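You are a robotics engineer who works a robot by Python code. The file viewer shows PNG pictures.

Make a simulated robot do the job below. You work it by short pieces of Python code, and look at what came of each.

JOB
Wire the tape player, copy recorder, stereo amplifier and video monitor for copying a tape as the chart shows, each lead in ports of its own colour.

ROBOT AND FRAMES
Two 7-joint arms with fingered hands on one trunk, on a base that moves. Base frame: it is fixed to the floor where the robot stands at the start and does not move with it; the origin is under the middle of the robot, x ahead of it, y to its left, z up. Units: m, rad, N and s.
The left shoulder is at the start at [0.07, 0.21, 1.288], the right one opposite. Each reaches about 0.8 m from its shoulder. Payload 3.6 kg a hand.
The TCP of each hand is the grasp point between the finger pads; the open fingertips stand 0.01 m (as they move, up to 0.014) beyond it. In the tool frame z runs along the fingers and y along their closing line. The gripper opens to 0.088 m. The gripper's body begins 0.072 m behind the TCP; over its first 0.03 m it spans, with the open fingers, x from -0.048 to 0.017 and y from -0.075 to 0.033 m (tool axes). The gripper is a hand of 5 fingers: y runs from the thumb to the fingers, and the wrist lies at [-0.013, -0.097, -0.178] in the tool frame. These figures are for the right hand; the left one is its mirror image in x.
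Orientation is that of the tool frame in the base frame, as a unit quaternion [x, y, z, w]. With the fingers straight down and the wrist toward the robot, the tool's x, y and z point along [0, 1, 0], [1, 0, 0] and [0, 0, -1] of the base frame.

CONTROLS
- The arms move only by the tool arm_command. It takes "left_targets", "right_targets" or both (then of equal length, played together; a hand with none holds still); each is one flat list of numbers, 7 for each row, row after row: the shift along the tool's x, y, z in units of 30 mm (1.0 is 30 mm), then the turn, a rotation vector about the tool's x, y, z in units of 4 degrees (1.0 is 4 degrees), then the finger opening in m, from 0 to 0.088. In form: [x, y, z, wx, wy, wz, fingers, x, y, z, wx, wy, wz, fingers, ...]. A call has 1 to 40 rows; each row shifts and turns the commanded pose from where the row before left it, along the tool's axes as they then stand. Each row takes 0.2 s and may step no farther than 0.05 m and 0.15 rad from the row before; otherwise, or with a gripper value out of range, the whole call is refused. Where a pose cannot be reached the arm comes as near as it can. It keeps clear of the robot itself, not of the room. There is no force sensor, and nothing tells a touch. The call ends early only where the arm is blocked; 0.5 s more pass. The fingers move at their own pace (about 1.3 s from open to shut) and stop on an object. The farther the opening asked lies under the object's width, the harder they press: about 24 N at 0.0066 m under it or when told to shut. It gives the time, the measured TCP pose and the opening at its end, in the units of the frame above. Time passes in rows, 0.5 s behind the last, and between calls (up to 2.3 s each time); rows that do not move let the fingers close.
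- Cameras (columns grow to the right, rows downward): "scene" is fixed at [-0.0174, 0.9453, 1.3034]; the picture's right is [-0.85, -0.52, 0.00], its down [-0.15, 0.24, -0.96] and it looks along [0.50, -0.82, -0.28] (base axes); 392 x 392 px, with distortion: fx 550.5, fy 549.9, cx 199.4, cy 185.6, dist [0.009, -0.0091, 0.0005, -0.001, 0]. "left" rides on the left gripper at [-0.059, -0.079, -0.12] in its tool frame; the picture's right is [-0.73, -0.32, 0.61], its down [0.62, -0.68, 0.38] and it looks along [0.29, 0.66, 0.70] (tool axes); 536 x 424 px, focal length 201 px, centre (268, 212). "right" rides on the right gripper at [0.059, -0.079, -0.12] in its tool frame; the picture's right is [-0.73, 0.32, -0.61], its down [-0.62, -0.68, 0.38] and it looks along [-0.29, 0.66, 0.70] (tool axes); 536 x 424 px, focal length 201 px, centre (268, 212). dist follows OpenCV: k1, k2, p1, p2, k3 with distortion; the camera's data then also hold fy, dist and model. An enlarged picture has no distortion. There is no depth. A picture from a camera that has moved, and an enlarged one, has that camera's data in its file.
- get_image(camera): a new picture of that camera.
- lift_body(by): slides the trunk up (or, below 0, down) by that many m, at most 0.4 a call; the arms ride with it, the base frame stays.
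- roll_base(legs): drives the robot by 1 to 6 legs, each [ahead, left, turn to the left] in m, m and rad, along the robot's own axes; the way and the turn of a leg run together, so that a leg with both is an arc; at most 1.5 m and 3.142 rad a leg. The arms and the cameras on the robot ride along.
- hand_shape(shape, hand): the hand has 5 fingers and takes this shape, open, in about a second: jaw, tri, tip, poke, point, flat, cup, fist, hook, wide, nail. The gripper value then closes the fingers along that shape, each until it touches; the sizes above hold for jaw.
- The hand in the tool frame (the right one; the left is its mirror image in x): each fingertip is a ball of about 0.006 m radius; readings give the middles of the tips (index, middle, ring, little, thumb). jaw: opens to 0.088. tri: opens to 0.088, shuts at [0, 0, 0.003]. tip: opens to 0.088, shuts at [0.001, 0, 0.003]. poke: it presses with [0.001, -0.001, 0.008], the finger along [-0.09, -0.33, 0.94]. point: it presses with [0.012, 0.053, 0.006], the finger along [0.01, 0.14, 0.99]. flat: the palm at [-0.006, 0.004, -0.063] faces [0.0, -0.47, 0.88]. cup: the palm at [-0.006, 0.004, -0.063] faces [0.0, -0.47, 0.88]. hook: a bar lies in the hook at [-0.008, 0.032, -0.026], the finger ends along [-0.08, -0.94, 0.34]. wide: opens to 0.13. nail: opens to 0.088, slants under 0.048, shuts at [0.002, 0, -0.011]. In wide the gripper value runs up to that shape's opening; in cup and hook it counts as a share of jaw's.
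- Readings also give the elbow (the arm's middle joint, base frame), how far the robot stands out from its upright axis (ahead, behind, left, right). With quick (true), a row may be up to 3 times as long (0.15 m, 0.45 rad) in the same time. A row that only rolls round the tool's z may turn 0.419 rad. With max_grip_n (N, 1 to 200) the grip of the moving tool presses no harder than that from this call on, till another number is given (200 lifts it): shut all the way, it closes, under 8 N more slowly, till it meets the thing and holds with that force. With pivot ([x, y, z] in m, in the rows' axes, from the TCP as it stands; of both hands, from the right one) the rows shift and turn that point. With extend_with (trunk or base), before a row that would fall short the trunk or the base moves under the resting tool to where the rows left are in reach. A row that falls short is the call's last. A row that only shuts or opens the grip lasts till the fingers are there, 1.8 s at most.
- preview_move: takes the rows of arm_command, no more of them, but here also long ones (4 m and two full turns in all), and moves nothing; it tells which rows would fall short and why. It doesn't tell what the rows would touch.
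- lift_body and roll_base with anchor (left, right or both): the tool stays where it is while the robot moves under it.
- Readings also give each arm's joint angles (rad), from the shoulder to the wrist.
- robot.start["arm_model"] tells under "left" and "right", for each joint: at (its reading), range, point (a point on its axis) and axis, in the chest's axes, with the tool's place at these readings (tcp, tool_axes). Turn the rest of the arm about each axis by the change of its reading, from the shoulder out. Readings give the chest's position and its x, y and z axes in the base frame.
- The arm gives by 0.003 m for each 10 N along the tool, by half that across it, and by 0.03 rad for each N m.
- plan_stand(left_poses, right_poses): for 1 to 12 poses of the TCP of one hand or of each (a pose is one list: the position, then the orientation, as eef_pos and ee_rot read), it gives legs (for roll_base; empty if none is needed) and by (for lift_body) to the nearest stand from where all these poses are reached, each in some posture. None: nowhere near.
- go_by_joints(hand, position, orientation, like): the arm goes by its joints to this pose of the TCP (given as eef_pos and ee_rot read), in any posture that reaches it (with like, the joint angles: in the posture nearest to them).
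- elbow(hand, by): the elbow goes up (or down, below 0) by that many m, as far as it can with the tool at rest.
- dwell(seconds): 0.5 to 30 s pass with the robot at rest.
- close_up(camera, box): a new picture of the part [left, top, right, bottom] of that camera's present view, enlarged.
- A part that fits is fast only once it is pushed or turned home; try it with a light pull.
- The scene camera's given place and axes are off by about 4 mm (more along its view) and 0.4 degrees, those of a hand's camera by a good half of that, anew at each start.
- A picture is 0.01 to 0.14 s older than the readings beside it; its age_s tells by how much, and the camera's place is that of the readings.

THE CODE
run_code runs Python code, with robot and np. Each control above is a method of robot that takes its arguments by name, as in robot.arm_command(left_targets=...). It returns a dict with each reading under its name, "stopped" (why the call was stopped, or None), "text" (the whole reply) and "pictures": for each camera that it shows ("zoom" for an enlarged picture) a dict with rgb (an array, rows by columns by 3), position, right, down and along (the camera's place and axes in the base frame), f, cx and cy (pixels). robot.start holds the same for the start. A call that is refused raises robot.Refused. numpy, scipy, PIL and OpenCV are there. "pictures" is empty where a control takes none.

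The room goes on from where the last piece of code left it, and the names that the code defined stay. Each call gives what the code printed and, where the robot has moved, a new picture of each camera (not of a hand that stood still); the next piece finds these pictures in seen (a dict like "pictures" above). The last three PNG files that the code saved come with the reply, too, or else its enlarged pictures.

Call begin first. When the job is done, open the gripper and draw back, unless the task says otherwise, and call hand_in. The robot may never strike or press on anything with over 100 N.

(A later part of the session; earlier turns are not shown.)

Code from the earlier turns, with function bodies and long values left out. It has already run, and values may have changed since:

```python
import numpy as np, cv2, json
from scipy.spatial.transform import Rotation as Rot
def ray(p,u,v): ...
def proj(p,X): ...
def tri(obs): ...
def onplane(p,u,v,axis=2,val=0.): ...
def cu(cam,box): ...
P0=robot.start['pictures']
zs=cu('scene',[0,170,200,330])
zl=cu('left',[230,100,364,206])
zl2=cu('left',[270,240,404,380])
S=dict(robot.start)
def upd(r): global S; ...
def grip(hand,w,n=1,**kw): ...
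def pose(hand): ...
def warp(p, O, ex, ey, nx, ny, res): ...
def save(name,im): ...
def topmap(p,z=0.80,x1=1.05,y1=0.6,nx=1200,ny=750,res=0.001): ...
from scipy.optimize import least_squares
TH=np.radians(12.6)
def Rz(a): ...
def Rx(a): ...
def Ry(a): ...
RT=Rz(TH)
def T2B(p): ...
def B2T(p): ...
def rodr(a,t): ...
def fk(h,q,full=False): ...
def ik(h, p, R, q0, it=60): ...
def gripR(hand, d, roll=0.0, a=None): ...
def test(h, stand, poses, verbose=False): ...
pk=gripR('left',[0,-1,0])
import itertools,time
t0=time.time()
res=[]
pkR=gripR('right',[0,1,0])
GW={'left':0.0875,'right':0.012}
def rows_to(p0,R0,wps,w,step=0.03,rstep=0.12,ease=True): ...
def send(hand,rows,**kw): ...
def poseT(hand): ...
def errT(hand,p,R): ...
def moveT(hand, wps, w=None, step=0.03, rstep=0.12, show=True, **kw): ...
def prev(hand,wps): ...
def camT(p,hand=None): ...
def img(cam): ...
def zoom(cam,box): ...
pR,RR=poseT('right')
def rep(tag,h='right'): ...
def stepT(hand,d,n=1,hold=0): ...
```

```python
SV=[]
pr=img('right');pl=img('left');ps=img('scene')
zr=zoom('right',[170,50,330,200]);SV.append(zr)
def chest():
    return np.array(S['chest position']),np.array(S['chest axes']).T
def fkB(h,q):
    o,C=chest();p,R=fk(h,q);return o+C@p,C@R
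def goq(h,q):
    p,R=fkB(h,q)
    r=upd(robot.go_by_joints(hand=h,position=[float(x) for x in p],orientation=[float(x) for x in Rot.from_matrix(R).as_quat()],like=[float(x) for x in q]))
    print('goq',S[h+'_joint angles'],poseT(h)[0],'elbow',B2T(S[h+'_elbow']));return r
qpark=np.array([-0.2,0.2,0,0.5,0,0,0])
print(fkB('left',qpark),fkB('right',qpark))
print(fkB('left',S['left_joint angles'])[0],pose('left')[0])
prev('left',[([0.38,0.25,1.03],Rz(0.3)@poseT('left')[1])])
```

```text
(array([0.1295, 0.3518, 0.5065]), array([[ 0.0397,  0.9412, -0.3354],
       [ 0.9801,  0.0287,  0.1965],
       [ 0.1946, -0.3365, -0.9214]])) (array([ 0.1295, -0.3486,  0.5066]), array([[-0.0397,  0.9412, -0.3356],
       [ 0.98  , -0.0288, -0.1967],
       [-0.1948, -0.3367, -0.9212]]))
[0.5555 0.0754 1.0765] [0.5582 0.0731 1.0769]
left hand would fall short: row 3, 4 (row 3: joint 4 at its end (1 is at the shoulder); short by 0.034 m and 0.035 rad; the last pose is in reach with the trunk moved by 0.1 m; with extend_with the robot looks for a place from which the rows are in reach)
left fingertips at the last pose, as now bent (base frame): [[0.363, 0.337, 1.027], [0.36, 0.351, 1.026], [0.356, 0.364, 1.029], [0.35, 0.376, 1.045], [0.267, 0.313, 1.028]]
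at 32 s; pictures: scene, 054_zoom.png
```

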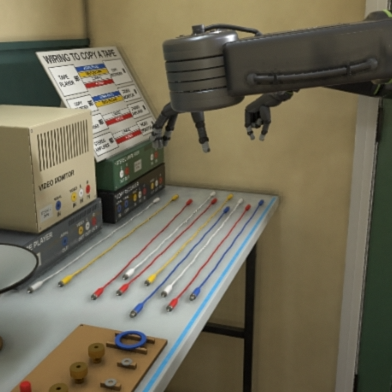

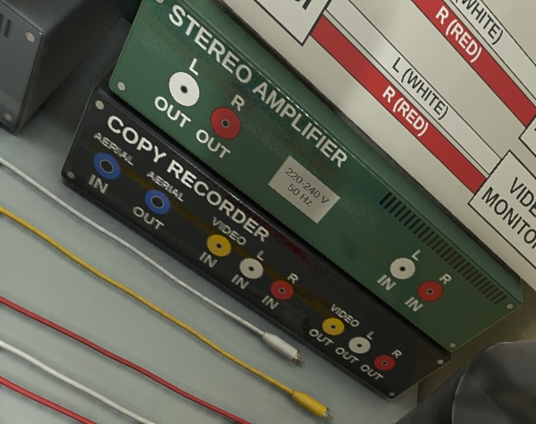

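```python
zl3=zoom('left',[310,0,470,140]);SV.append(zl3)
zr2=zoom('right',[150,0,460,200])
q0=np.array(S['left_joint angles'])
qa=np.array([0.3,1.1,-0.5,2.0,0.8,-1.2,0.8]); qb=np.array([-0.3,0.6,0,1.5,0.3,-0.5,0.3])
for a,b in((q0,qa),(qa,qb),(qb,qpark)):
    for t in np.linspace(0,1,4): print(np.round(B2T(fkB('left',a+(b-a)*t)[0]),2),end=' ')
    print()
```

```text
[ 0.56 -0.05  1.08] [0.55 0.01 1.03] [0.54 0.1  0.98] [0.53 0.21 0.96] 
[0.53 0.21 0.96] [0.55 0.22 0.9 ] [0.55 0.27 0.83] [0.48 0.34 0.74] 
[0.48 0.34 0.74] [0.42 0.37 0.65] [0.32 0.36 0.56] [0.2  0.32 0.51]
at 32 s; pictures: 057_zoom.png, 058_zoom.png
```

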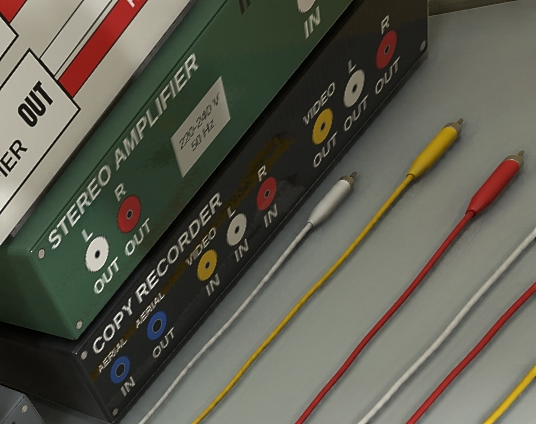

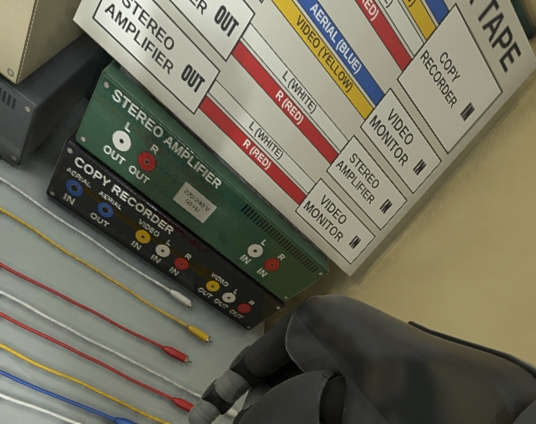

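```python
pts={'amp_Lout':((184,89),(97.5,250)),'amp_Rout':((225.5,124),(129.5,213.5)),'cr_Ain':((106.5,165.5),(120,369)),'cr_Aout':((158,201.5),(157,325)),
'cr_Vin':((219,245.5),(207,265)),'cr_Lin':((251,268.5),(237,229)),'cr_Rin':((282,290.5),(266.5,194)),'cr_Vout':((333,326.5),(323,126)),'cr_Lout':((359,345),(354,88)),'cr_Rout':((384,362.5),(385.5,50)),
'w1tip':((302,359),(354,174)),'w1tail':((265,335),(310,224)),'y2tip':((332,418),(462,120)),'y2tail':((296,393),(412,178))}
PORT={}
for k,(a,b) in pts.items():
    X,e=tri([(zr,*a),(zl3,*b)]);print(k,X,e);PORT[k]=X
print(onplane(zr,402,268.5,0,PORT['amp_Rout'][0]),onplane(zr,430,291,0,PORT['amp_Rout'][0]))
qa=np.array([-0.3,1.1,-0.2,2.3,0.8,-1.2,0.8]); qb=np.array([-0.9,0.5,0,1.7,0.3,-0.8,0.3])
for a,b in((q0,qa),(qa,qb),(qb,qpark)):
    for t in np.linspace(0,1,4): print(np.round(B2T(fkB('left',a+(b-a)*t)[0]),2),end=' ')
    print()
```

```text
amp_Lout [ 0.8392 -0.3207  0.9256] [0.0013, 0.0013]
amp_Rout [ 0.8422 -0.3535  0.9227] [0.0005, 0.0005]
cr_Ain [ 0.8407 -0.2982  0.835 ] [0.0015, 0.0015]
cr_Aout [ 0.8428 -0.3414  0.8337] [0.0009, 0.0009]
cr_Vin [ 0.8452 -0.3988  0.8318] [0.0008, 0.0008]
cr_Lin [ 0.8452 -0.4314  0.8319] [0.0008, 0.0008]
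cr_Rin [ 0.848  -0.4655  0.8296] [0.0004, 0.0004]
cr_Vout [ 0.8484 -0.5248  0.8299] [0.0001, 0.0001]
cr_Lout [ 0.8498 -0.5581  0.8291] [0.0002, 0.0002]
cr_Rout [ 0.8517 -0.592   0.8279] [0.0001, 0.0001]
w1tip [ 0.8226 -0.5176  0.7969] [0.0001, 0.0001]
w1tail [ 0.8266 -0.4765  0.7929] [0.0005, 0.0005]
y2tip [ 0.7823 -0.5663  0.7923] [0.0001, 0.0001]
y2tail [ 0.7858 -0.5232  0.7892] [0.0012, 0.0012]
[ 0.8422 -0.5237  0.924 ] [ 0.8422 -0.5561  0.9247]
[ 0.56 -0.05  1.08] [ 0.49 -0.    0.99] [0.43 0.09 0.93] [0.37 0.19 0.91] 
[0.37 0.19 0.91] [0.34 0.23 0.82] [0.26 0.28 0.73] [0.11 0.34 0.67] 
[0.11 0.34 0.67] [0.15 0.37 0.6 ] [0.18 0.36 0.54] [0.2  0.32 0.51]
at 32 s; pictures: none, as the robot has not moved
```

```python
upd(robot.hand_shape(shape='tip',hand='left'));GW['left']=0.02;grip('left',0.02)
q1=(q0+qa)/2+np.array([0.0,0.15,0,0.1,0,0,0])
print(B2T(fkB('left',q1)[0]))
goq('left',q1);goq('left',qa);goq('left',qb);goq('left',qpark)
print(S['stands out'],S['chest position'])
```

```text
[0.4601 0.0879 0.97  ]
goq [0.585, 1.021, -0.881, 2.182, 0.819, -1.279, 1.072] [0.4607 0.0876 0.9688] elbow [0.2815 0.4093 1.1488]
goq [-0.319, 1.124, -0.194, 2.311, 0.805, -1.178, 0.813] [0.3664 0.1884 0.9123] elbow [0.1571 0.4604 1.146 ]
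goq [-0.901, 0.51, -0.005, 1.695, 0.307, -0.792, 0.304] [0.1144 0.342  0.6718] elbow [-0.0397  0.3803  1.1014]
goq [-0.204, 0.197, 0.007, 0.503, -0.068, -0.002, 0.063] [0.201  0.3137 0.5078] elbow [0.0935 0.2579 0.9893]
[0.615, 0.267, 0.39, 0.523] [0.0023, 0.0003, 1.2888]
at 44 s; pictures: scene, left
```

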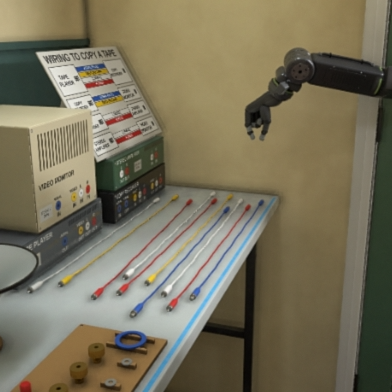

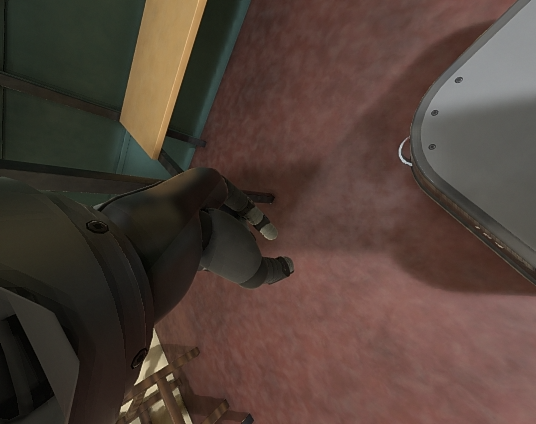

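```python
pl=camT(seen['left'])
for n,uv in {'leg':(272,198),'leg2':(205,143),'stool1':(196,352),'stool2':(250,418)}.items(): print(n,onplane(pl,*uv,2,0))
for z in (0.1,0.2,0.3): print('base corner',z,onplane(pl,412,130,2,z),onplane(pl,520,5,2,z),onplane(pl,530,275,2,z))
for z in (0.3,0.45,0.7): print('plank',z,onplane(pl,160,158,2,z),onplane(pl,121,121,2,z),onplane(pl,205,0,2,z))
pl0=camT(P0['right']);print('right leg',onplane(pl0,180,278,2,0),'door frame',onplane(pl0,137,352,2,0),onplane(pl0,140,340,2,0),'wall',onplane(pl0,170,335,2,0),onplane(pl0,195,265,2,0), onplane(pl0,108,420,2,0))
def topT(p,z=0.80,x1=0.95,y1=0.3,nx=1000,ny=500,res=0.001,g=0.1):
    im=warp(p,[x1,y1,z],[0,-1,0],[-1,0,0],nx,ny,res)
    for y in np.arange(np.floor(y1/g)*g,y1-nx*res,-g):
        i=int(round((y1-y)/res)); cv2.line(im,(i,0),(i,10),(255,0,255),1); cv2.putText(im,'%.2f'%y,(i-16,22),0,0.4,(255,0,255),1)
    for x in np.arange(np.floor(x1/g)*g,x1-ny*res,-g):
        j=int(round((x1-x)/res)); cv2.line(im,(0,j),(10,j),(255,0,255),1); cv2.putText(im,'%.2f'%x,(12,j+4),0,0.4,(255,0,255),1)
    return im
save('a.png',topT(pl,0,1.5,1.5,600,500,0.004,0.25))
ps=img('scene');zc=zoom('scene',[30,35,170,175])
```

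```text
leg [0.5405 0.453  0.    ]
leg2 [1.0476 0.4539 0.    ]
stool1 [0.4767 1.3812 0.    ]
stool2 [0.1002 1.2596 0.    ]
base corner 0.1 [0.256 0.098 0.1  ] [ 0.2374 -0.1345  0.1   ] [-0.0399  0.2338  0.1   ]
base corner 0.2 [0.236  0.1244 0.2   ] [ 0.2208 -0.0645  0.2   ] [-0.0044  0.2347  0.2   ]
base corner 0.3 [0.2159 0.1508 0.3   ] [0.2043 0.0056 0.3   ] [0.031  0.2357 0.3   ]
plank 0.3 [0.8188 0.4948 0.3   ] [1.2286 0.5208 0.3   ] [0.8433 0.0432 0.3   ]
plank 0.45 [0.5173 0.3796 0.45  ] [0.7426 0.3939 0.45  ] [0.5308 0.1313 0.45  ]
plank 0.7 [0.0148 0.1876 0.7   ] [-0.0673  0.1824  0.7   ] [0.0099 0.2782 0.7   ]
right leg [ 0.5525 -0.6242  0.    ] door frame [ 0.2191 -0.5762  0.    ] [ 0.2613 -0.5672  0.    ] wall [ 0.3001 -0.6825  0.    ] [ 0.6431 -0.6739  0.    ] [ 0.0122 -0.5799  0.    ]
at 44 s; pictures: a.png
```

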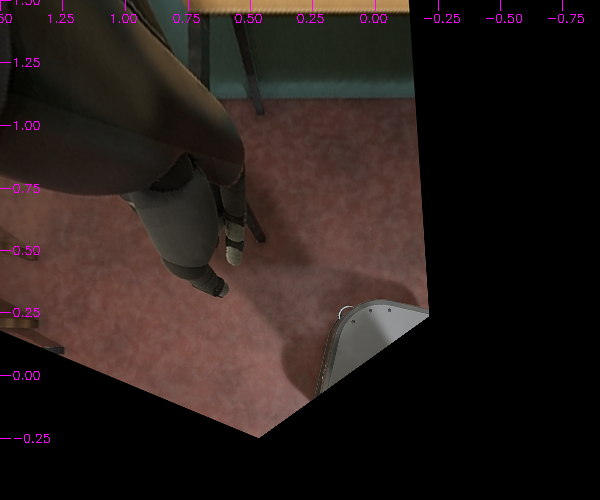

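```python
def baseT():
    x,y,h=S['robot x, y, heading'];p=B2T([x,y,0]);return np.array([p[0],p[1],h-TH])
def drive(x,y,h=None,turn_first=True):
    b=baseT();h=b[2] if h is None else h
    legs=[]
    hh=h if turn_first else b[2]
    d=Rz(hh).T@np.array([x-b[0],y-b[1],0])
    if turn_first and abs(h-b[2])>0.005: legs.append([0,0,float(h-b[2])])
    if np.linalg.norm(d)>0.003: legs.append([float(d[0]),float(d[1]),0])
    if not turn_first and abs(h-b[2])>0.005: legs.append([0,0,float(h-b[2])])
    r=upd(robot.roll_base(legs=legs));print('base',baseT(),S['stands out']);return r
moveT('right',[(B2T([0.42,-0.28,1.02]),None)])
drive(0.2,0.3,0)
print(poseT('right'),S['chest position'])
```

```text
right at [ 0.3489 -0.3658  1.0191] err mm [ 0.1 -0.9 -0.9] deg [ 0.1 -0.1 -0. ] q [0.398, 1.358, -0.682, 2.361, 0.689, -1.15, 1.044]
base [ 0.2024  0.2995 -0.0039] [0.457, 0.267, 0.39, 0.578]
(array([0.625 , 0.0164, 1.0186]), array([[ 0.0045,  1.    , -0.0044],
       [ 1.    , -0.0045, -0.0009],
       [-0.001 , -0.0044, -1.    ]])) [0.1358, 0.3348, 1.2888]
at 49 s; pictures: scene, right, left
```

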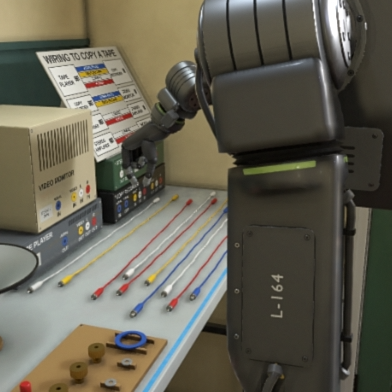

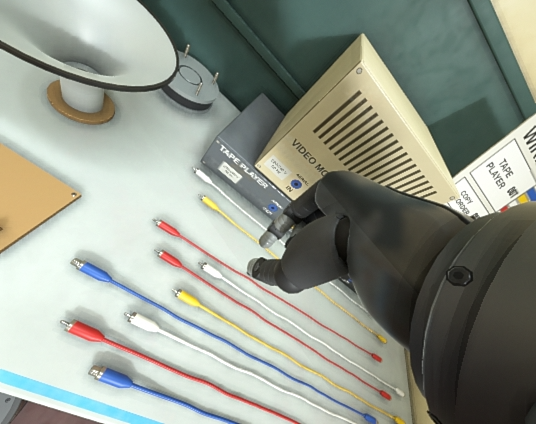

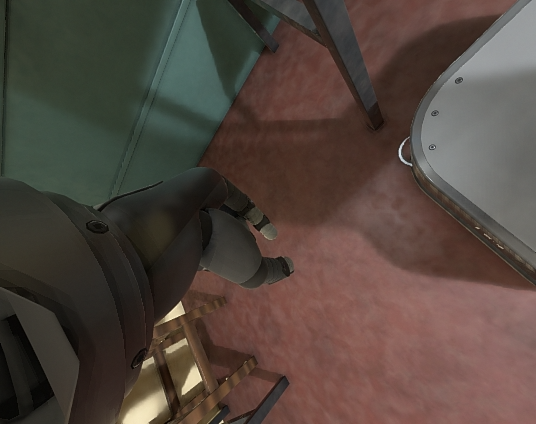

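```python
vA=img('right');zA=zoom('right',[140,130,320,300])
pkR=gripR('right',[0,1,0])
prev('right',[([0.64,0.03,0.93],pkR)])
moveT('right',[([0.64,0.03,0.93],pkR)])
upd(robot.dwell(seconds=0.5))
vB=img('right');zB=zoom('right',[130,110,330,300])
```

```text
every row is in reach
right fingertips at the last pose, as now bent (base frame): [[0.629, 0.173, 0.927], [0.622, 0.137, 0.957], [0.622, 0.122, 0.953], [0.623, 0.111, 0.951], [0.605, 0.166, 0.928]]
right at [0.6388 0.0295 0.9304] err mm [-1.2 -0.5  0.4] deg [ 0.4 -0.1  0.2] q [0.257, 1.346, -0.873, 1.915, 1.518, -0.225, 0.454]
at 52 s; pictures: scene, right, 072_zoom.png, 077_zoom.png
```

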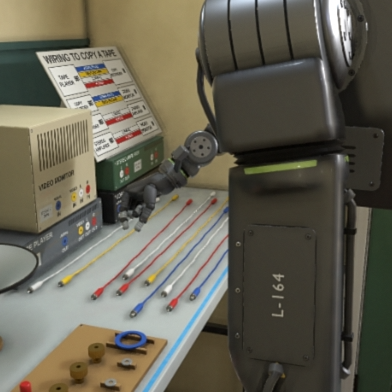

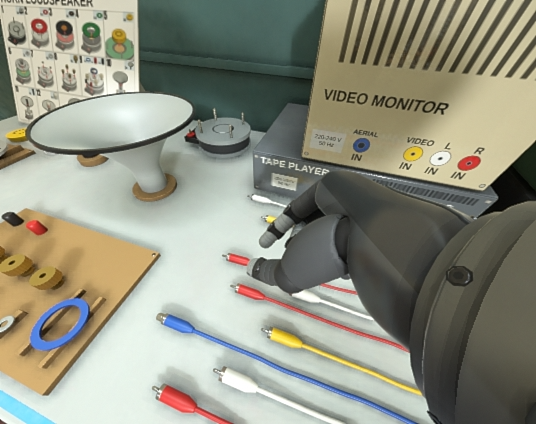

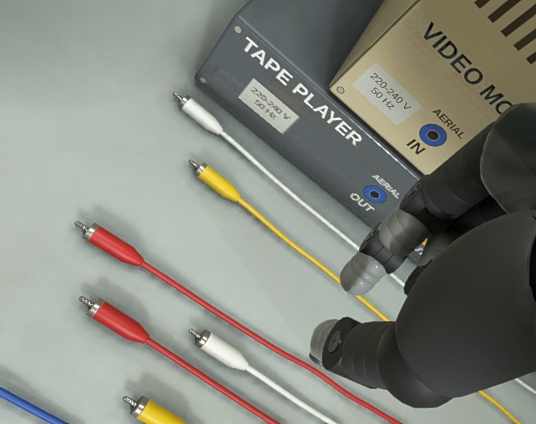

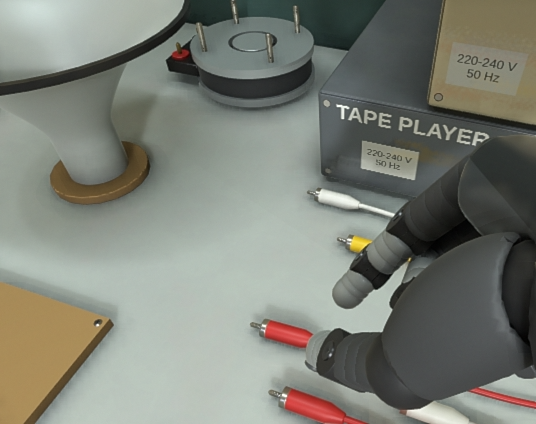

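```python
zB2=zoom('right',[140,290,300,420])
zB3=zoom('right',[340,110,500,200])
insR=gripR('right',[1,0,0])
prev('right',[([0.70,-0.10,0.90],insR)])
moveT('right',[([0.70,-0.10,0.90],insR)])
upd(robot.dwell(seconds=0.5))
vC=img('right')
```

```text
every row is in reach
right fingertips at the last pose, as now bent (base frame): [[0.711, 0.043, 0.897], [0.675, 0.051, 0.927], [0.66, 0.05, 0.923], [0.649, 0.049, 0.921], [0.705, 0.067, 0.897]]
right at [ 0.6994 -0.1028  0.9014] err mm [-0.6 -2.8  1.4] deg [ 0.1  0.1 -0.2] q [-0.037, 0.463, -0.086, 1.838, -0.325, -1.311, 2.035]
at 56 s; pictures: scene, right, 079_zoom.png, 080_zoom.png
```

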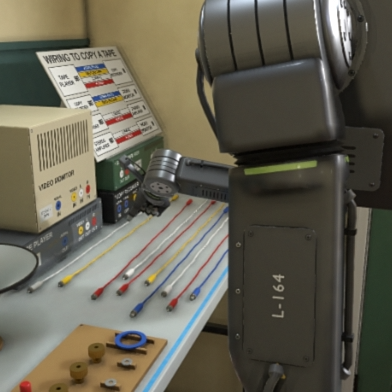

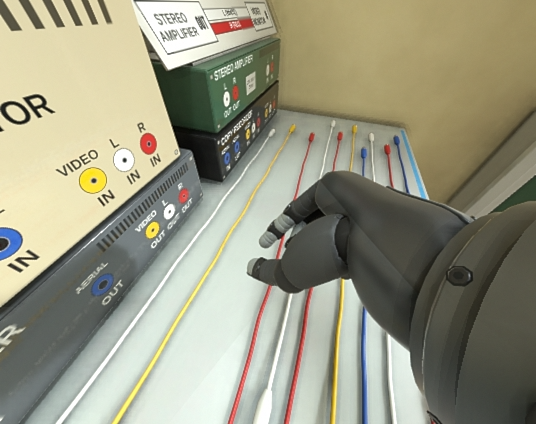

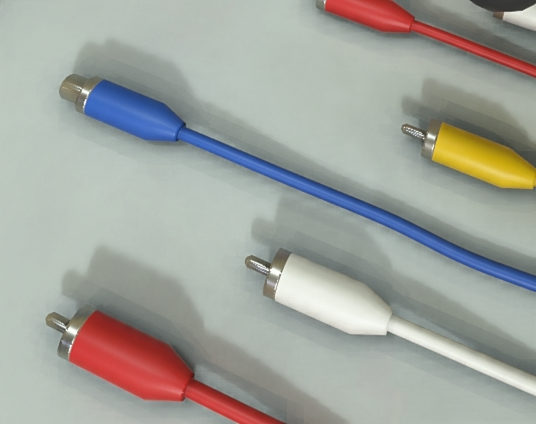

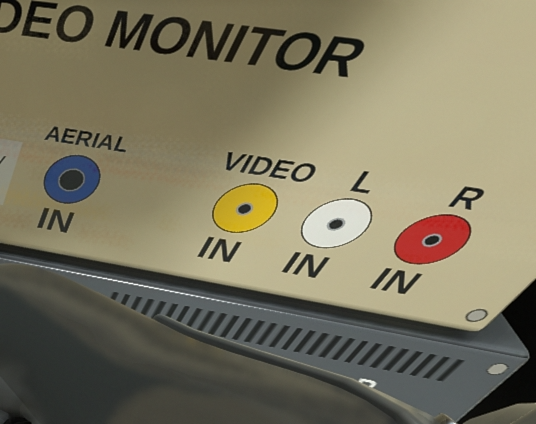

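```python
zC=zoom('right',[0,120,210,310])
zC2=zoom('right',[60,140,150,211])
zC3=zoom('right',[200,55,310,180])
```

```text
at 56 s; pictures: 086_zoom.png, 087_zoom.png, 088_zoom.png
```

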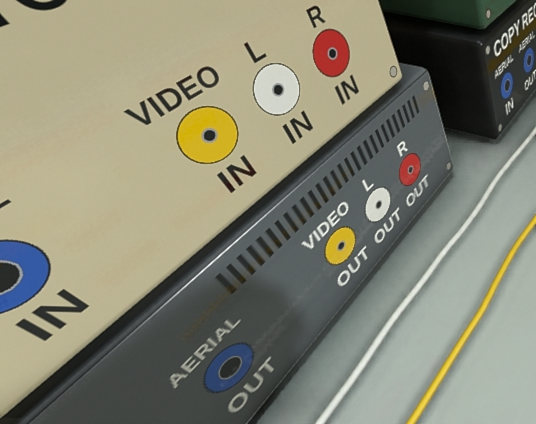

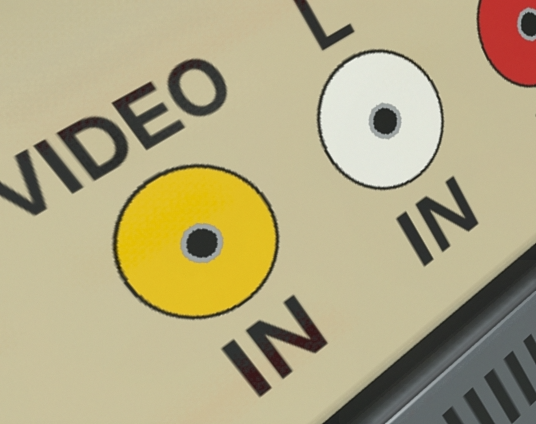

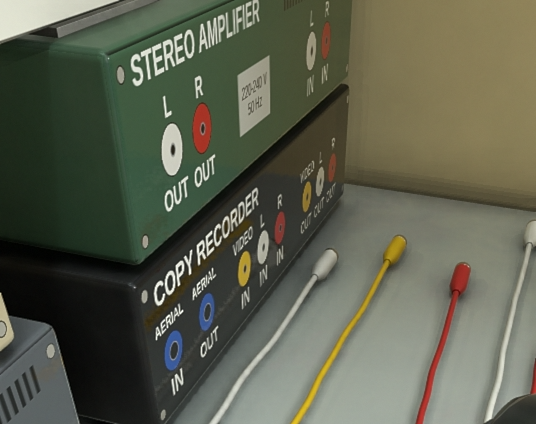

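```python
zsT=camT(zs);zlT=camT(zl);zl2T=camT(zl2)
pL0=(B2T(robot.start['left_eef_pos']),RT.T@Rot.from_quat(robot.start['left_ee_rot']).as_matrix())
for z in(zlT,zl2T): z['hand']='left';z['tcp']=pL0
OBS=[]
def add(view,vid,d):
    for k,uv in d.items(): OBS.append((k,view,vid,uv))
add(zA,'A',{'w1':(174,94),'y2':(190,161),'r3':(76,222),'r5':(80,298),'w4':(190,331),'mon_A':(433,135),'tp_A':(375,195),'s1':(238,29),'s2':(203,80),'s3':(341,93)})
add(zB,'B',{'w1':(307,191),'y2':(337,239),'r3':(251,324),'r5':(269,392),'s1':(326,103),'s2':(329,170),'s3':(438,97)})
add(zB3,'B',{'mon_A':(71.5,179),'mon_V':(244.5,208.5),'mon_L':(336,224),'mon_R':(432,240),'s4':(476,315),'s5':(498,369)})
add(zC,'C',{'mon_V':(209,135.5),'mon_L':(277.5,89.5),'mon_R':(332,53.5),'s4':(393,72),'s5':(426,86),'tp_V':(341,246),'tp_L':(378.5,204.5),'tp_R':(410.5,169.5),'tp_A':(230,367),'cr_Ain':(506.5,85.5),'cr_Aout':(529,59.5)})
add(zC3,'C',{'amp_Lout':(172.5,150),'amp_Rout':(202.5,128.5),'amp_Lin':(311.5,50),'amp_Rin':(326,41),'cr_Ain':(174,350),'cr_Aout':(207,312),'cr_Vin':(245,269),'cr_Lin':(263.5,247),'cr_Rin':(280.5,228),'cr_Vout':(307,197),'cr_Lout':(320.5,182),'cr_Rout':(332.5,168)})
add(zr,'D',{k:v[0] for k,v in pts.items()});add(zr,'D',{'amp_Lin':(402,268.5),'amp_Rin':(430,291)})
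add(zl3,'E',{k:v[1] for k,v in pts.items()})
add(zlT,'F',{'mon_V':(139.5,256.5),'mon_L':(175.5,210),'mon_R':(212.5,164),'tp_V':(244,306),'tp_L':(276.5,267),'tp_R':(310,227),'tp_A':(174.5,391.5),'cr_Ain':(444.5,90),'cr_Aout':(493,32),'s4':(275,147.5),'s5':(318.5,140.5)})
add(zsT,'S',{'mon_V':(145,91),'mon_L':(158,84),'mon_R':(172,76),'mon_A':(114,108),'tp_V':(158,157),'tp_L':(171,148),'tp_R':(184,139),'tp_A':(126,179),'cr_Ain':(234,115),'cr_Aout':(247,107),'cr_Vin':(265,93),'amp_Lout':(238,47),'amp_Rout':(248,42)})
def camR(p): 
    return Rot.from_matrix(np.stack([p['right'],p['down'],p['along']],1)).as_matrix()
def adj(p,c):
    q=dict(p);C=camR(p);q['position']=p['position']+C@c[:3];C=C@Rot.from_rotvec(c[3:]).as_matrix()
    q['right'],q['down'],q['along']=C.T;return q
def bundle():
    names=sorted({o[0] for o in OBS});vids=sorted({o[2] for o in OBS});cams=['right','left','scene']
    X0=np.array([tri([(o[1],*o[3]) for o in OBS if o[0]==n])[0] for n in names])
    def f(x):
        X=x[:X0.size].reshape(-1,3);cm=x[X0.size:X0.size+18].reshape(3,6);vm=x[X0.size+18:].reshape(-1,6);r=[]
        for n,p,v,uv in OBS:
            q=adj(p,cm[cams.index(p.get('hand','scene'))]+vm[vids.index(v)])
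            r+=list((proj(q,X[names.index(n)])-uv)/0.8)
        r+=list((cm/np.array([[.002]*3+[.004]*3]*2+[[.004]*2+[.008]+[.007]*3])).ravel())
        r+=list((vm/np.array([.0007]*3+[.002]*3)).ravel())
        return np.array(r)
    s=least_squares(f,np.r_[X0.ravel(),np.zeros(18+6*len(vids))],x_scale=0.001)
    X=s.x[:X0.size].reshape(-1,3);cm=s.x[X0.size:X0.size+18].reshape(3,6)
    print('rms',np.sqrt(np.mean(s.fun[:2*len(OBS)]**2)),'max',np.abs(s.fun[:2*len(OBS)]).max());print(cm);print(s.x[X0.size+18:].reshape(-1,6))
    return dict(zip(names,X)),dict(zip(cams,cm))
PORT,CAL=bundle()
for k,v in PORT.items(): print(k,v)
```

```text
rms 0.4738585782206439 max 2.249400471721401
[[-0.0006 -0.0019  0.0004  0.0005 -0.0027  0.0038]
 [-0.0007  0.002  -0.0028  0.0008  0.0054 -0.0033]
 [ 0.0008  0.0017  0.0033  0.0049 -0.0048 -0.002 ]]
[[-0.0002 -0.0002  0.0002  0.0009 -0.0003  0.0004]
 [ 0.0004 -0.     -0.0004  0.0003  0.0005  0.0002]
 [-0.0002  0.0001  0.0003 -0.0013 -0.0001 -0.0001]
 [-0.0001 -0.0001 -0.0001  0.0003 -0.0008  0.0005]
 [ 0.0001  0.0002  0.0001 -0.0003  0.001  -0.0006]
 [-0.0001 -0.     -0.0005  0.0005  0.0003 -0.0003]
 [ 0.      0.0001  0.      0.0004 -0.0004 -0.0002]]
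amp_Lin [ 0.8362 -0.5181  0.9283]
amp_Lout [ 0.834  -0.3192  0.9286]
amp_Rin [ 0.8371 -0.5506  0.9276]
amp_Rout [ 0.8343 -0.3508  0.9281]
cr_Ain [ 0.8334 -0.2964  0.8414]
cr_Aout [ 0.8344 -0.3386  0.8408]
cr_Lin [ 0.8351 -0.4263  0.8407]
cr_Lout [ 0.8367 -0.5479  0.8401]
cr_Rin [ 0.8357 -0.4582  0.8401]
cr_Rout [ 0.8373 -0.5795  0.8401]
cr_Vin [ 0.8345 -0.3942  0.8409]
cr_Vout [ 0.8365 -0.5164  0.84  ]
mon_A [ 0.8437 -0.0399  0.9293]
mon_L [ 0.8459 -0.1371  0.9286]
mon_R [ 0.8458 -0.1686  0.9288]
mon_V [ 0.844  -0.1046  0.9293]
r3 [0.6873 0.1089 0.8054]
r5 [0.6496 0.0773 0.8067]
s1 [0.842  0.1148 0.88  ]
s2 [0.8439 0.1148 0.8124]
s3 [0.8358 0.0312 0.9059]
s4 [ 0.8466 -0.2012  0.9019]
s5 [ 0.8467 -0.2236  0.8802]
tp_A [ 0.8454 -0.0556  0.8399]
tp_L [ 0.8459 -0.1567  0.8413]
tp_R [ 0.8459 -0.1883  0.8417]
tp_V [ 0.8457 -0.1252  0.8409]
w1 [0.8139 0.1227 0.8109]
w1tail [ 0.815  -0.4691  0.8042]
w1tip [ 0.8103 -0.5086  0.8089]
w4 [-1.3022  1.0408  6.1531]
y2 [0.7749 0.0812 0.808 ]
y2tail [ 0.7739 -0.5135  0.8019]
y2tip [ 0.7696 -0.5542  0.8064]
at 56 s; pictures: none, as the robot has not moved
```

```python
def img(cam): return adj(camT(robot.get_image(camera=cam)['pictures'][cam],cam if cam!='scene' else None),CAL[cam])
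def zoom(cam,box): return adj(camT(cu(cam,box),cam if cam!='scene' else None),CAL[cam])
ZP=0.8065
zb=adj(zB2,CAL['right'])
def lying(v,tip,tail,z=None):
    z=ZP if z is None else z
    a=onplane(v,*tip,2,z);b=onplane(v,*tail,2,z);d=(a-b)/np.linalg.norm(a-b)
    print('tip',a,'tail',b,'len',round(np.linalg.norm(a-b),4),'dir deg',round(np.degrees(np.arctan2(d[1],d[0])),1));return a,b,d
a,b,d=lying(zb,(63,87),(182,130))
lying(zb,(245,260),(390,323));lying(zb,(46,318),(190,387));lying(zb,(402,129),(534,180))
g=b+d*0.017
R=gripR('right',d)
moveT('right',[([0.64,0.03,0.92],gripR('right',[0.5,0.87,0])),([g[0],g[1],0.88],R),([g[0],g[1],0.84],R)],w=0.028)
upd(robot.dwell(seconds=0.5))
z1=zoom('right',[190,200,324,306])
```

```text
tip [0.588  0.1413 0.8065] tail [0.5902 0.0939 0.8065] len 0.0474 dir deg 92.6
tip [0.566  0.0559 0.8065] tail [0.5669 0.0086 0.8065] len 0.0473 dir deg 91.1
tip [0.5353 0.1037 0.8065] tail [0.5364 0.0563 0.8065] len 0.0475 dir deg 91.3
tip [0.6153 0.0228 0.8065] tail [ 0.6157 -0.0237  0.8065] len 0.0465 dir deg 90.4
right at [0.5915 0.1111 0.839 ] err mm [ 2.1  0.2 -1. ] deg [-0.3  0.2  0.1] q [0.093, 1.072, -0.901, 1.874, 0.621, -0.215, 1.072]
at 60 s; pictures: scene, right, 091_zoom.png
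```

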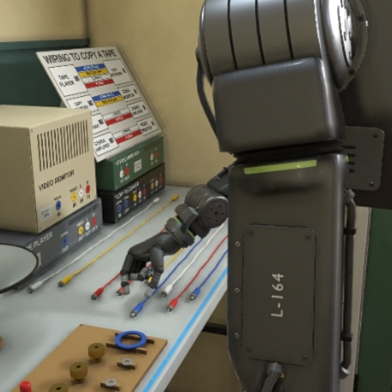

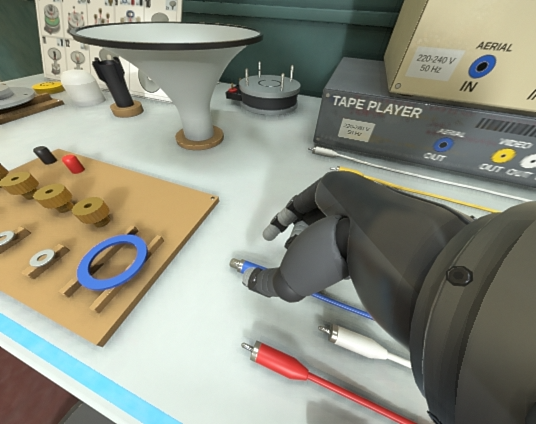

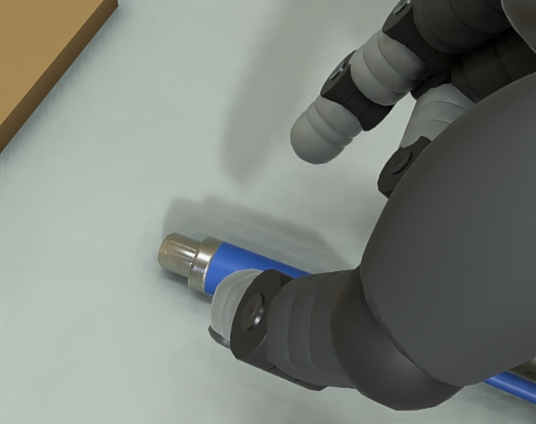

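```python
PROF={'rca':[(0.0,0.0008),(0.0015,0.0017),(0.009,0.0017),(0.009,0.0062),(0.013,0.0062),(0.013,0.0066),(0.037,0.0066),(0.047,0.003)],
      'aer':[(0.0,0.0035),(0.0015,0.0045),(0.009,0.0045),(0.009,0.0062),(0.013,0.0062),(0.013,0.0066),(0.037,0.0066),(0.047,0.003)]}
def draw(v,items,scale=1,crop=None):
    im=np.ascontiguousarray(v['rgb']).copy();x0=y0=0
    if crop: x0,y0=crop[:2];im=np.ascontiguousarray(im[crop[1]:crop[3],crop[0]:crop[2]])
    if scale!=1: im=cv2.resize(im,None,fx=scale,fy=scale,interpolation=cv2.INTER_CUBIC)
    def P(X): return np.round(((proj(v,X)-[x0,y0]+0.5)*scale-0.5)*16).astype(np.int32)
    for it in items:
        if it[0]=='pt':
            u=P(it[1]);c=it[2] if len(it)>2 else (0,255,0)
            for dd in([80,0],[0,80]): cv2.line(im,tuple(int(t) for t in u-dd),tuple(int(t) for t in u+dd),c,1,cv2.LINE_AA,4)
        elif it[0]=='line': cv2.polylines(im,[P(np.array(it[1]))],False,it[2] if len(it)>2 else (0,255,0),1,cv2.LINE_AA,4)
        elif it[0]=='ball':
            u=P(it[1]);r=it[2]*v['f']/((it[1]-v['position'])@v['along'])*scale
            cv2.circle(im,tuple(int(t) for t in u),int(r*16),(0,255,255),1,cv2.LINE_AA,4)
        else:
            kind,tip,d=it[:3];e1=np.cross(d,tip-v['position']);e1/=np.linalg.norm(e1);e2=np.cross(d,e1);t=np.linspace(0,2*np.pi,25)[:,None]
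            for sg in(1,-1): cv2.polylines(im,[P(np.array([tip-d*s+sg*r*e1 for s,r in PROF[kind]]))],False,(0,255,0),1,cv2.LINE_AA,4)
            for s,r in(PROF[kind][0],PROF[kind][3],PROF[kind][5],PROF[kind][7]): cv2.polylines(im,[P(tip-d*s+r*(np.cos(t)*e1+np.sin(t)*e2))],True,(0,255,0),1,cv2.LINE_AA,4)
    return im
def tips(hand):
    p,R=poseT(hand);f=np.array(S[hand+'_fingertips']);return p+R@f[0],p+R@f[4]
save('a.png',draw(z1,[('aer',a,d),('ball',tips('right')[0],0.006),('ball',tips('right')[1],0.006)],2,(120,80,400,380)))
print(onplane(z1,164,251,2,ZP),tri([(z1,164,251),(zb,63,87)]),tri([(z1,536,392),(zb,310,177)]))
print(S['right_fingertips'])
```

```text
[0.5881 0.1411 0.8065] (array([0.5879, 0.141 , 0.8069]), [0.0001, 0.0001]) (array([0.5963, 0.0517, 0.7863]), [0.0021, 0.0021])
[[0.0007, 0.0199, 0.0038], [-0.0067, -0.0029, -0.0401], [-0.0205, -0.0066, -0.0458], [-0.0307, -0.0066, -0.0507], [0.0001, -0.0202, 0.003]]
at 60 s; pictures: a.png
```

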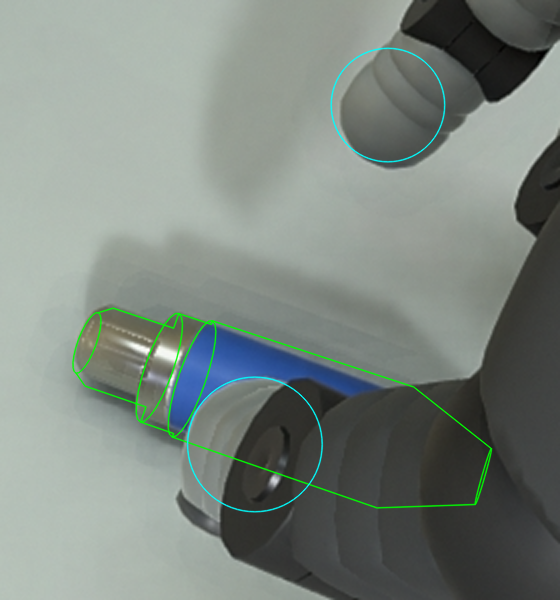

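```python
moveT('right',[([g[0],g[1],0.815],R)],step=0.01)
moveT('right',[([g[0],g[1],0.8095],R)],step=0.003)
upd(robot.dwell(seconds=0.5))
print(poseT('right')[0],tips('right'))
z1=zoom('right',[205,195,339,301])
s1=zoom('scene',[105,275,170,340])
save('a.png',draw(z1,[('aer',a,d),('ball',tips('right')[0],0.006),('ball',tips('right')[1],0.006)],2,(80,80,400,380)))
save('b.png',draw(s1,[('aer',a,d),('ball',tips('right')[0],0.006),('ball',tips('right')[1],0.006)],2,(60,60,330,330)))
```

```text
right at [0.5882 0.1119 0.8152] err mm [-1.2  1.   0.2] deg [ 0.3 -0.1  0. ] q [0.103, 1.028, -0.946, 1.787, 0.627, -0.143, 1.04]
right at [0.5906 0.1089 0.8099] err mm [ 1.2 -2.   0.4] deg [-0.2 -0.3 -0.4] q [0.094, 1.012, -0.934, 1.77, 0.616, -0.15, 1.038]
[0.5907 0.109  0.8099] (array([0.6105, 0.1126, 0.8074]), array([0.5694, 0.1105, 0.8081]))
at 63 s; pictures: scene, right, a.png, b.png
```

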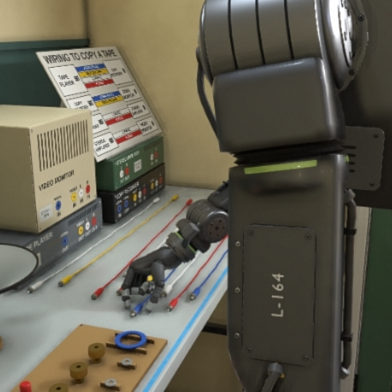

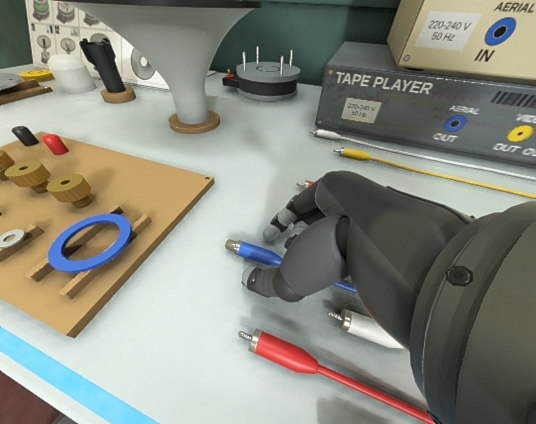

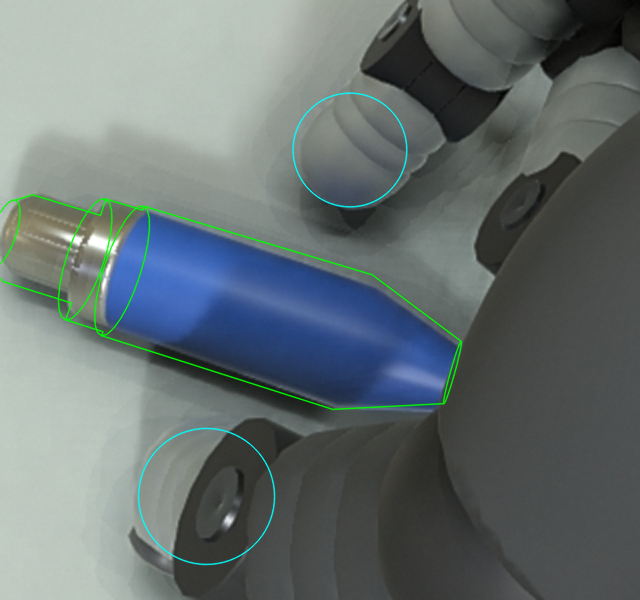

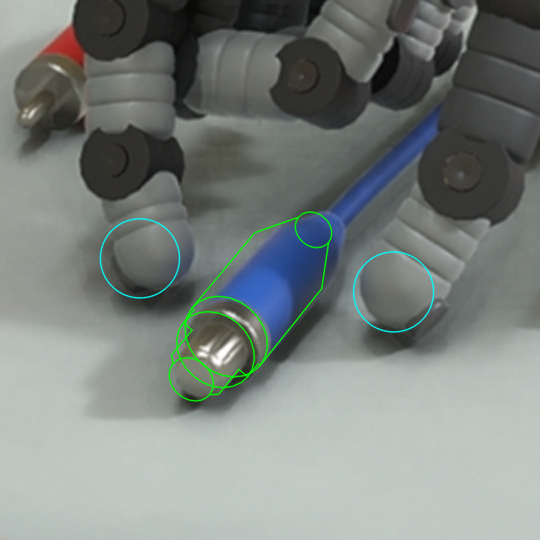

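```python
stepT('right',[-0.0005,0.002,-0.001]);print(poseT('right')[0])
GW['right']=0.0
r=grip('right',0.0,max_grip_n=20);print(S['right_gripper_width'],S['right_fingertips'],poseT('right')[0])
z1=zoom('right',[205,195,339,301])
stepT('right',[0,0,0.025],n=4,hold=2);print(S['right_gripper_width'],S['right_fingertips'],poseT('right')[0])
z2=zoom('right',[205,195,339,301])
s2=zoom('scene',[105,265,170,330])
```

```text
[0.5887 0.1096 0.8094]
0.0078 [[0.0012, 0.0097, 0.0034], [-0.0067, -0.0029, -0.0401], [-0.0205, -0.0066, -0.0458], [-0.0307, -0.0066, -0.0507], [0.0008, -0.014, 0.0033]] [0.5885 0.11   0.8095]
0.0037 [[0.0027, 0.0054, 0.0032], [-0.008, -0.0024, -0.0483], [-0.0212, -0.0063, -0.0544], [-0.0306, -0.0059, -0.0588], [0.0003, -0.011, 0.0021]] [0.5901 0.1112 0.8337]
at 66 s; pictures: scene, right, 101_zoom.png, 103_zoom.png, 104_zoom.png
```

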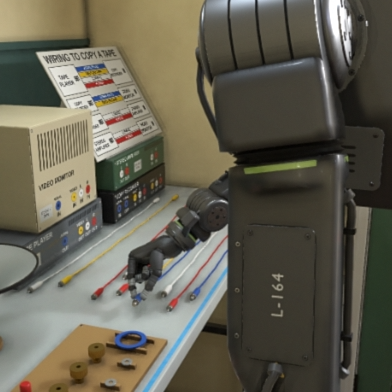

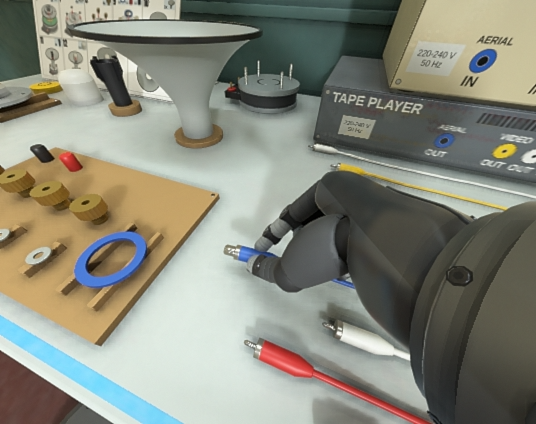

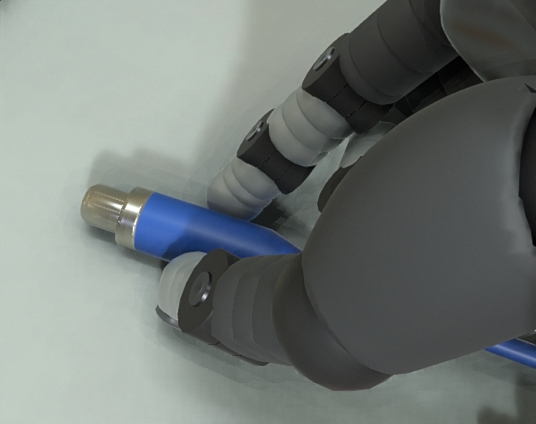

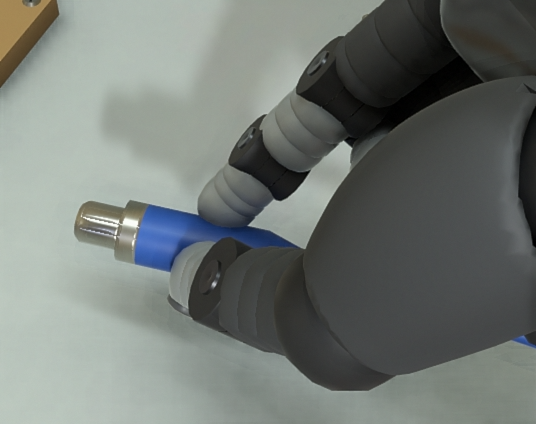

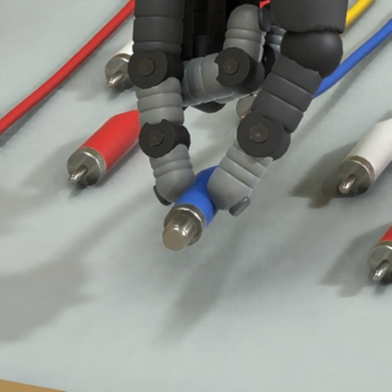

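```python
print(tri([(z2,77,220),(s2,176,239)]),tips('right'))
stepT('right',[0,0,-0.02],n=4,hold=1);print(S['right_gripper_width'],S['right_fingertips'],poseT('right')[0])
GW['right']=0.026;grip('right',0.026)
stepT('right',[0,0,0.04],n=3)
upd(robot.hand_shape(shape='nail',hand='right'))
for w in(0.04,0.024,0.012):
    grip('right',w);print(w,S['right_gripper_width'],S['right_fingertips'])
GW['right']=0.012
p=poseT('right')[0];u=proj(s2,p);print(p)
def szoom(X,size=66):
    u=proj(SC,X);u=np.clip(np.round(u),size//2,392-size//2)
    return zoom('scene',[u[0]-size//2,u[1]-size//2,u[0]+size//2,u[1]+size//2])
SC=img('scene')
s3=szoom(p);z3=zoom('right',[205,195,339,301])
```

```text
(array([0.5816, 0.1403, 0.8306]), [0.0008, 0.0008]) (array([0.5953, 0.1155, 0.8329]), array([0.579 , 0.1123, 0.8322]))
0.0044 [[0.0018, 0.0044, 0.0025], [-0.0073, -0.0021, -0.0486], [-0.021, -0.004, -0.055], [-0.0319, -0.0045, -0.0579], [0.0028, -0.0105, 0.0021]] [0.5888 0.1127 0.8131]
0.04 0.0399 [[0.0015, 0.0237, -0.0111], [-0.0068, -0.0028, -0.0397], [-0.0212, -0.0056, -0.0474], [-0.0293, -0.0064, -0.0515], [0.0012, -0.0257, -0.0122]]
0.024 0.0253 [[0.002, 0.0178, -0.0111], [-0.0068, -0.0028, -0.0397], [-0.0214, -0.006, -0.0463], [-0.031, -0.0069, -0.0509], [0.0019, -0.0174, -0.0117]]
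0.012 0.0114 [[0.0031, 0.0108, -0.0096], [-0.0068, -0.0028, -0.0397], [-0.0214, -0.006, -0.0463], [-0.0315, -0.0065, -0.0519], [0.0024, -0.0128, -0.0114]]
[0.5895 0.1121 0.8539]
at 76 s; pictures: scene, right, 114_zoom.png, 115_zoom.png
```

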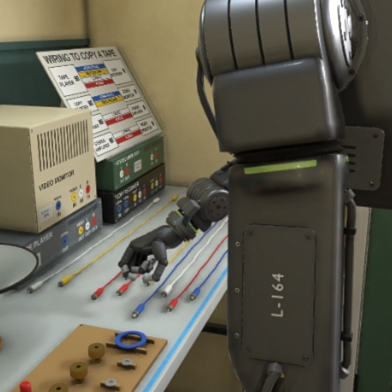

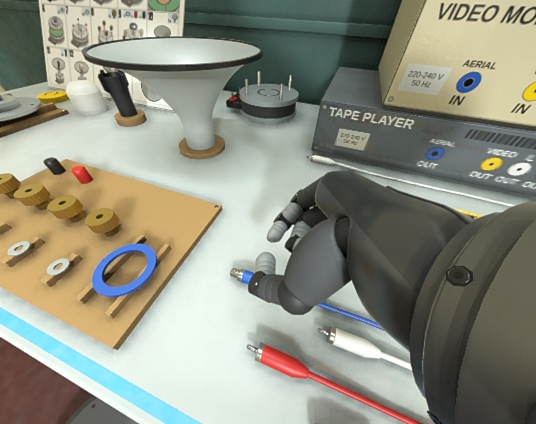

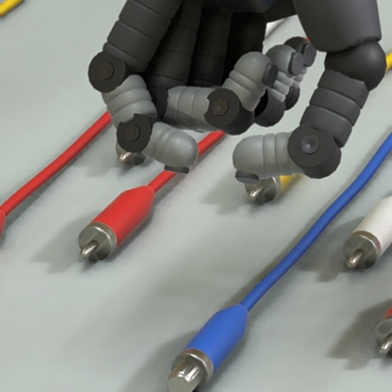

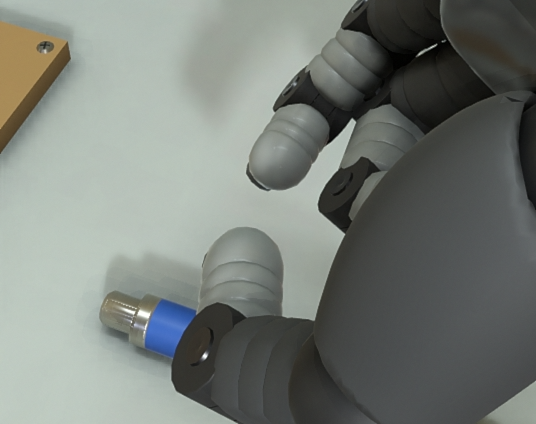

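```python
upd(robot.hand_shape(shape='tip',hand='right'));GW['right']=0.026;grip('right',0.026)
moveT('right',[([g[0],g[1],0.818],R)],step=0.012)
upd(robot.dwell(seconds=0.5))
z1=zoom('right',[205,195,339,301])
PROF={'rca':[(0.0,0.0008),(0.0015,0.0016),(0.009,0.0016),(0.009,0.0057),(0.013,0.0057),(0.013,0.006),(0.037,0.006),(0.047,0.003)],
      'aer':[(0.0,0.003),(0.0015,0.0043),(0.009,0.0043),(0.009,0.0057),(0.013,0.0057),(0.013,0.006),(0.037,0.006),(0.047,0.003)]}
save('a.png',draw(z1,[('aer',a,d),('ball',tips('right')[0],0.006),('ball',tips('right')[1],0.006)]))
```

```text
right at [0.5889 0.112  0.8185] err mm [-0.5  1.1  0.5] deg [-0.1  0.1  0.1] q [0.094, 1.031, -0.929, 1.805, 0.648, -0.169, 1.021]
at 80 s; pictures: scene, right, a.png
```

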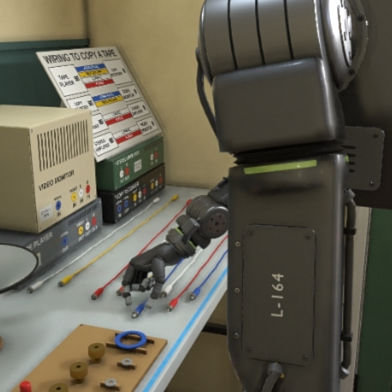

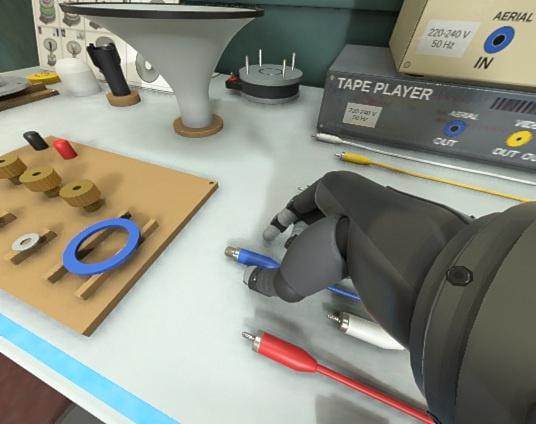

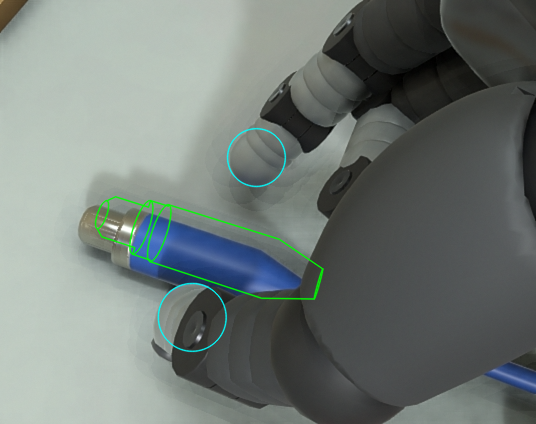

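```python
a=onplane(z1,85,224,2,ZP);print(a)
g=a-d*0.029+np.array([0.001,0,0])
def gap(h):
    f=np.array(S[h+'_fingertips']);return 'gap %.1f open %.1f idx %s th %s'%(np.linalg.norm(f[0]-f[4])*1000,S[h+'_gripper_width']*1000,f[0]*1000,f[4]*1000)
moveT('right',[([g[0],g[1],0.811],R)],step=0.004)
for i in range(4):
    stepT('right',[0,0,-0.001],hold=1);print(poseT('right')[0],gap('right'),tips('right')[0][2],tips('right')[1][2])
s1=szoom(g);z1=zoom('right',[205,195,339,301])
GW['right']=0.0;grip('right',0.0,max_grip_n=6);print(poseT('right')[0],gap('right'),S['time_s'])
upd(robot.dwell(seconds=1));print(poseT('right')[0],gap('right'))
s2=szoom(g);z2=zoom('right',[205,195,339,301])
save('a.png',np.hstack([s1['rgb'],s2['rgb']]));save('b.png',np.hstack([z1['rgb'],z2['rgb']]))
```

```text
[0.5846 0.1433 0.8065]
right at [0.5859 0.114  0.81  ] err mm [-1.  -0.3 -1. ] deg [-0.1  0.1  0.1] q [0.086, 1.009, -0.927, 1.782, 0.635, -0.162, 1.014]
[0.5866 0.1139 0.8089] gap 38.3 open 26.9 idx [ 0.  18.4  2.6] th [  0.4 -19.9   2.7] 0.8068014620026247 0.8070657936164449
[0.5869 0.114  0.8089] gap 37.4 open 27.1 idx [ 0.7 17.5  3. ] th [  0.4 -19.9   2.7] 0.8069180871724188 0.8070657936164449
[0.5871 0.1141 0.8093] gap 37.9 open 24.3 idx [-0.4 18.1  3.6] th [  0.4 -19.8   3.1] 0.8062620414443434 0.8070433361026881
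[0.5869 0.1138 0.809 ] gap 38.5 open 26.6 idx [ 0.1 18.5  3.4] th [  0.7 -20.    3.1] 0.8063195699350365 0.8070698944529577
[0.5883 0.1139 0.8108] gap 27.7 open 12.4 idx [-0.4 14.6  4. ] th [  1.6 -13.    3.2] 85.3
[0.5882 0.1144 0.811 ] gap 19.8 open 2.4 idx [-0.2 11.3  4.9] th [ 0.5 -8.4  3.2]
at 86 s; pictures: scene, right, a.png, b.png
```

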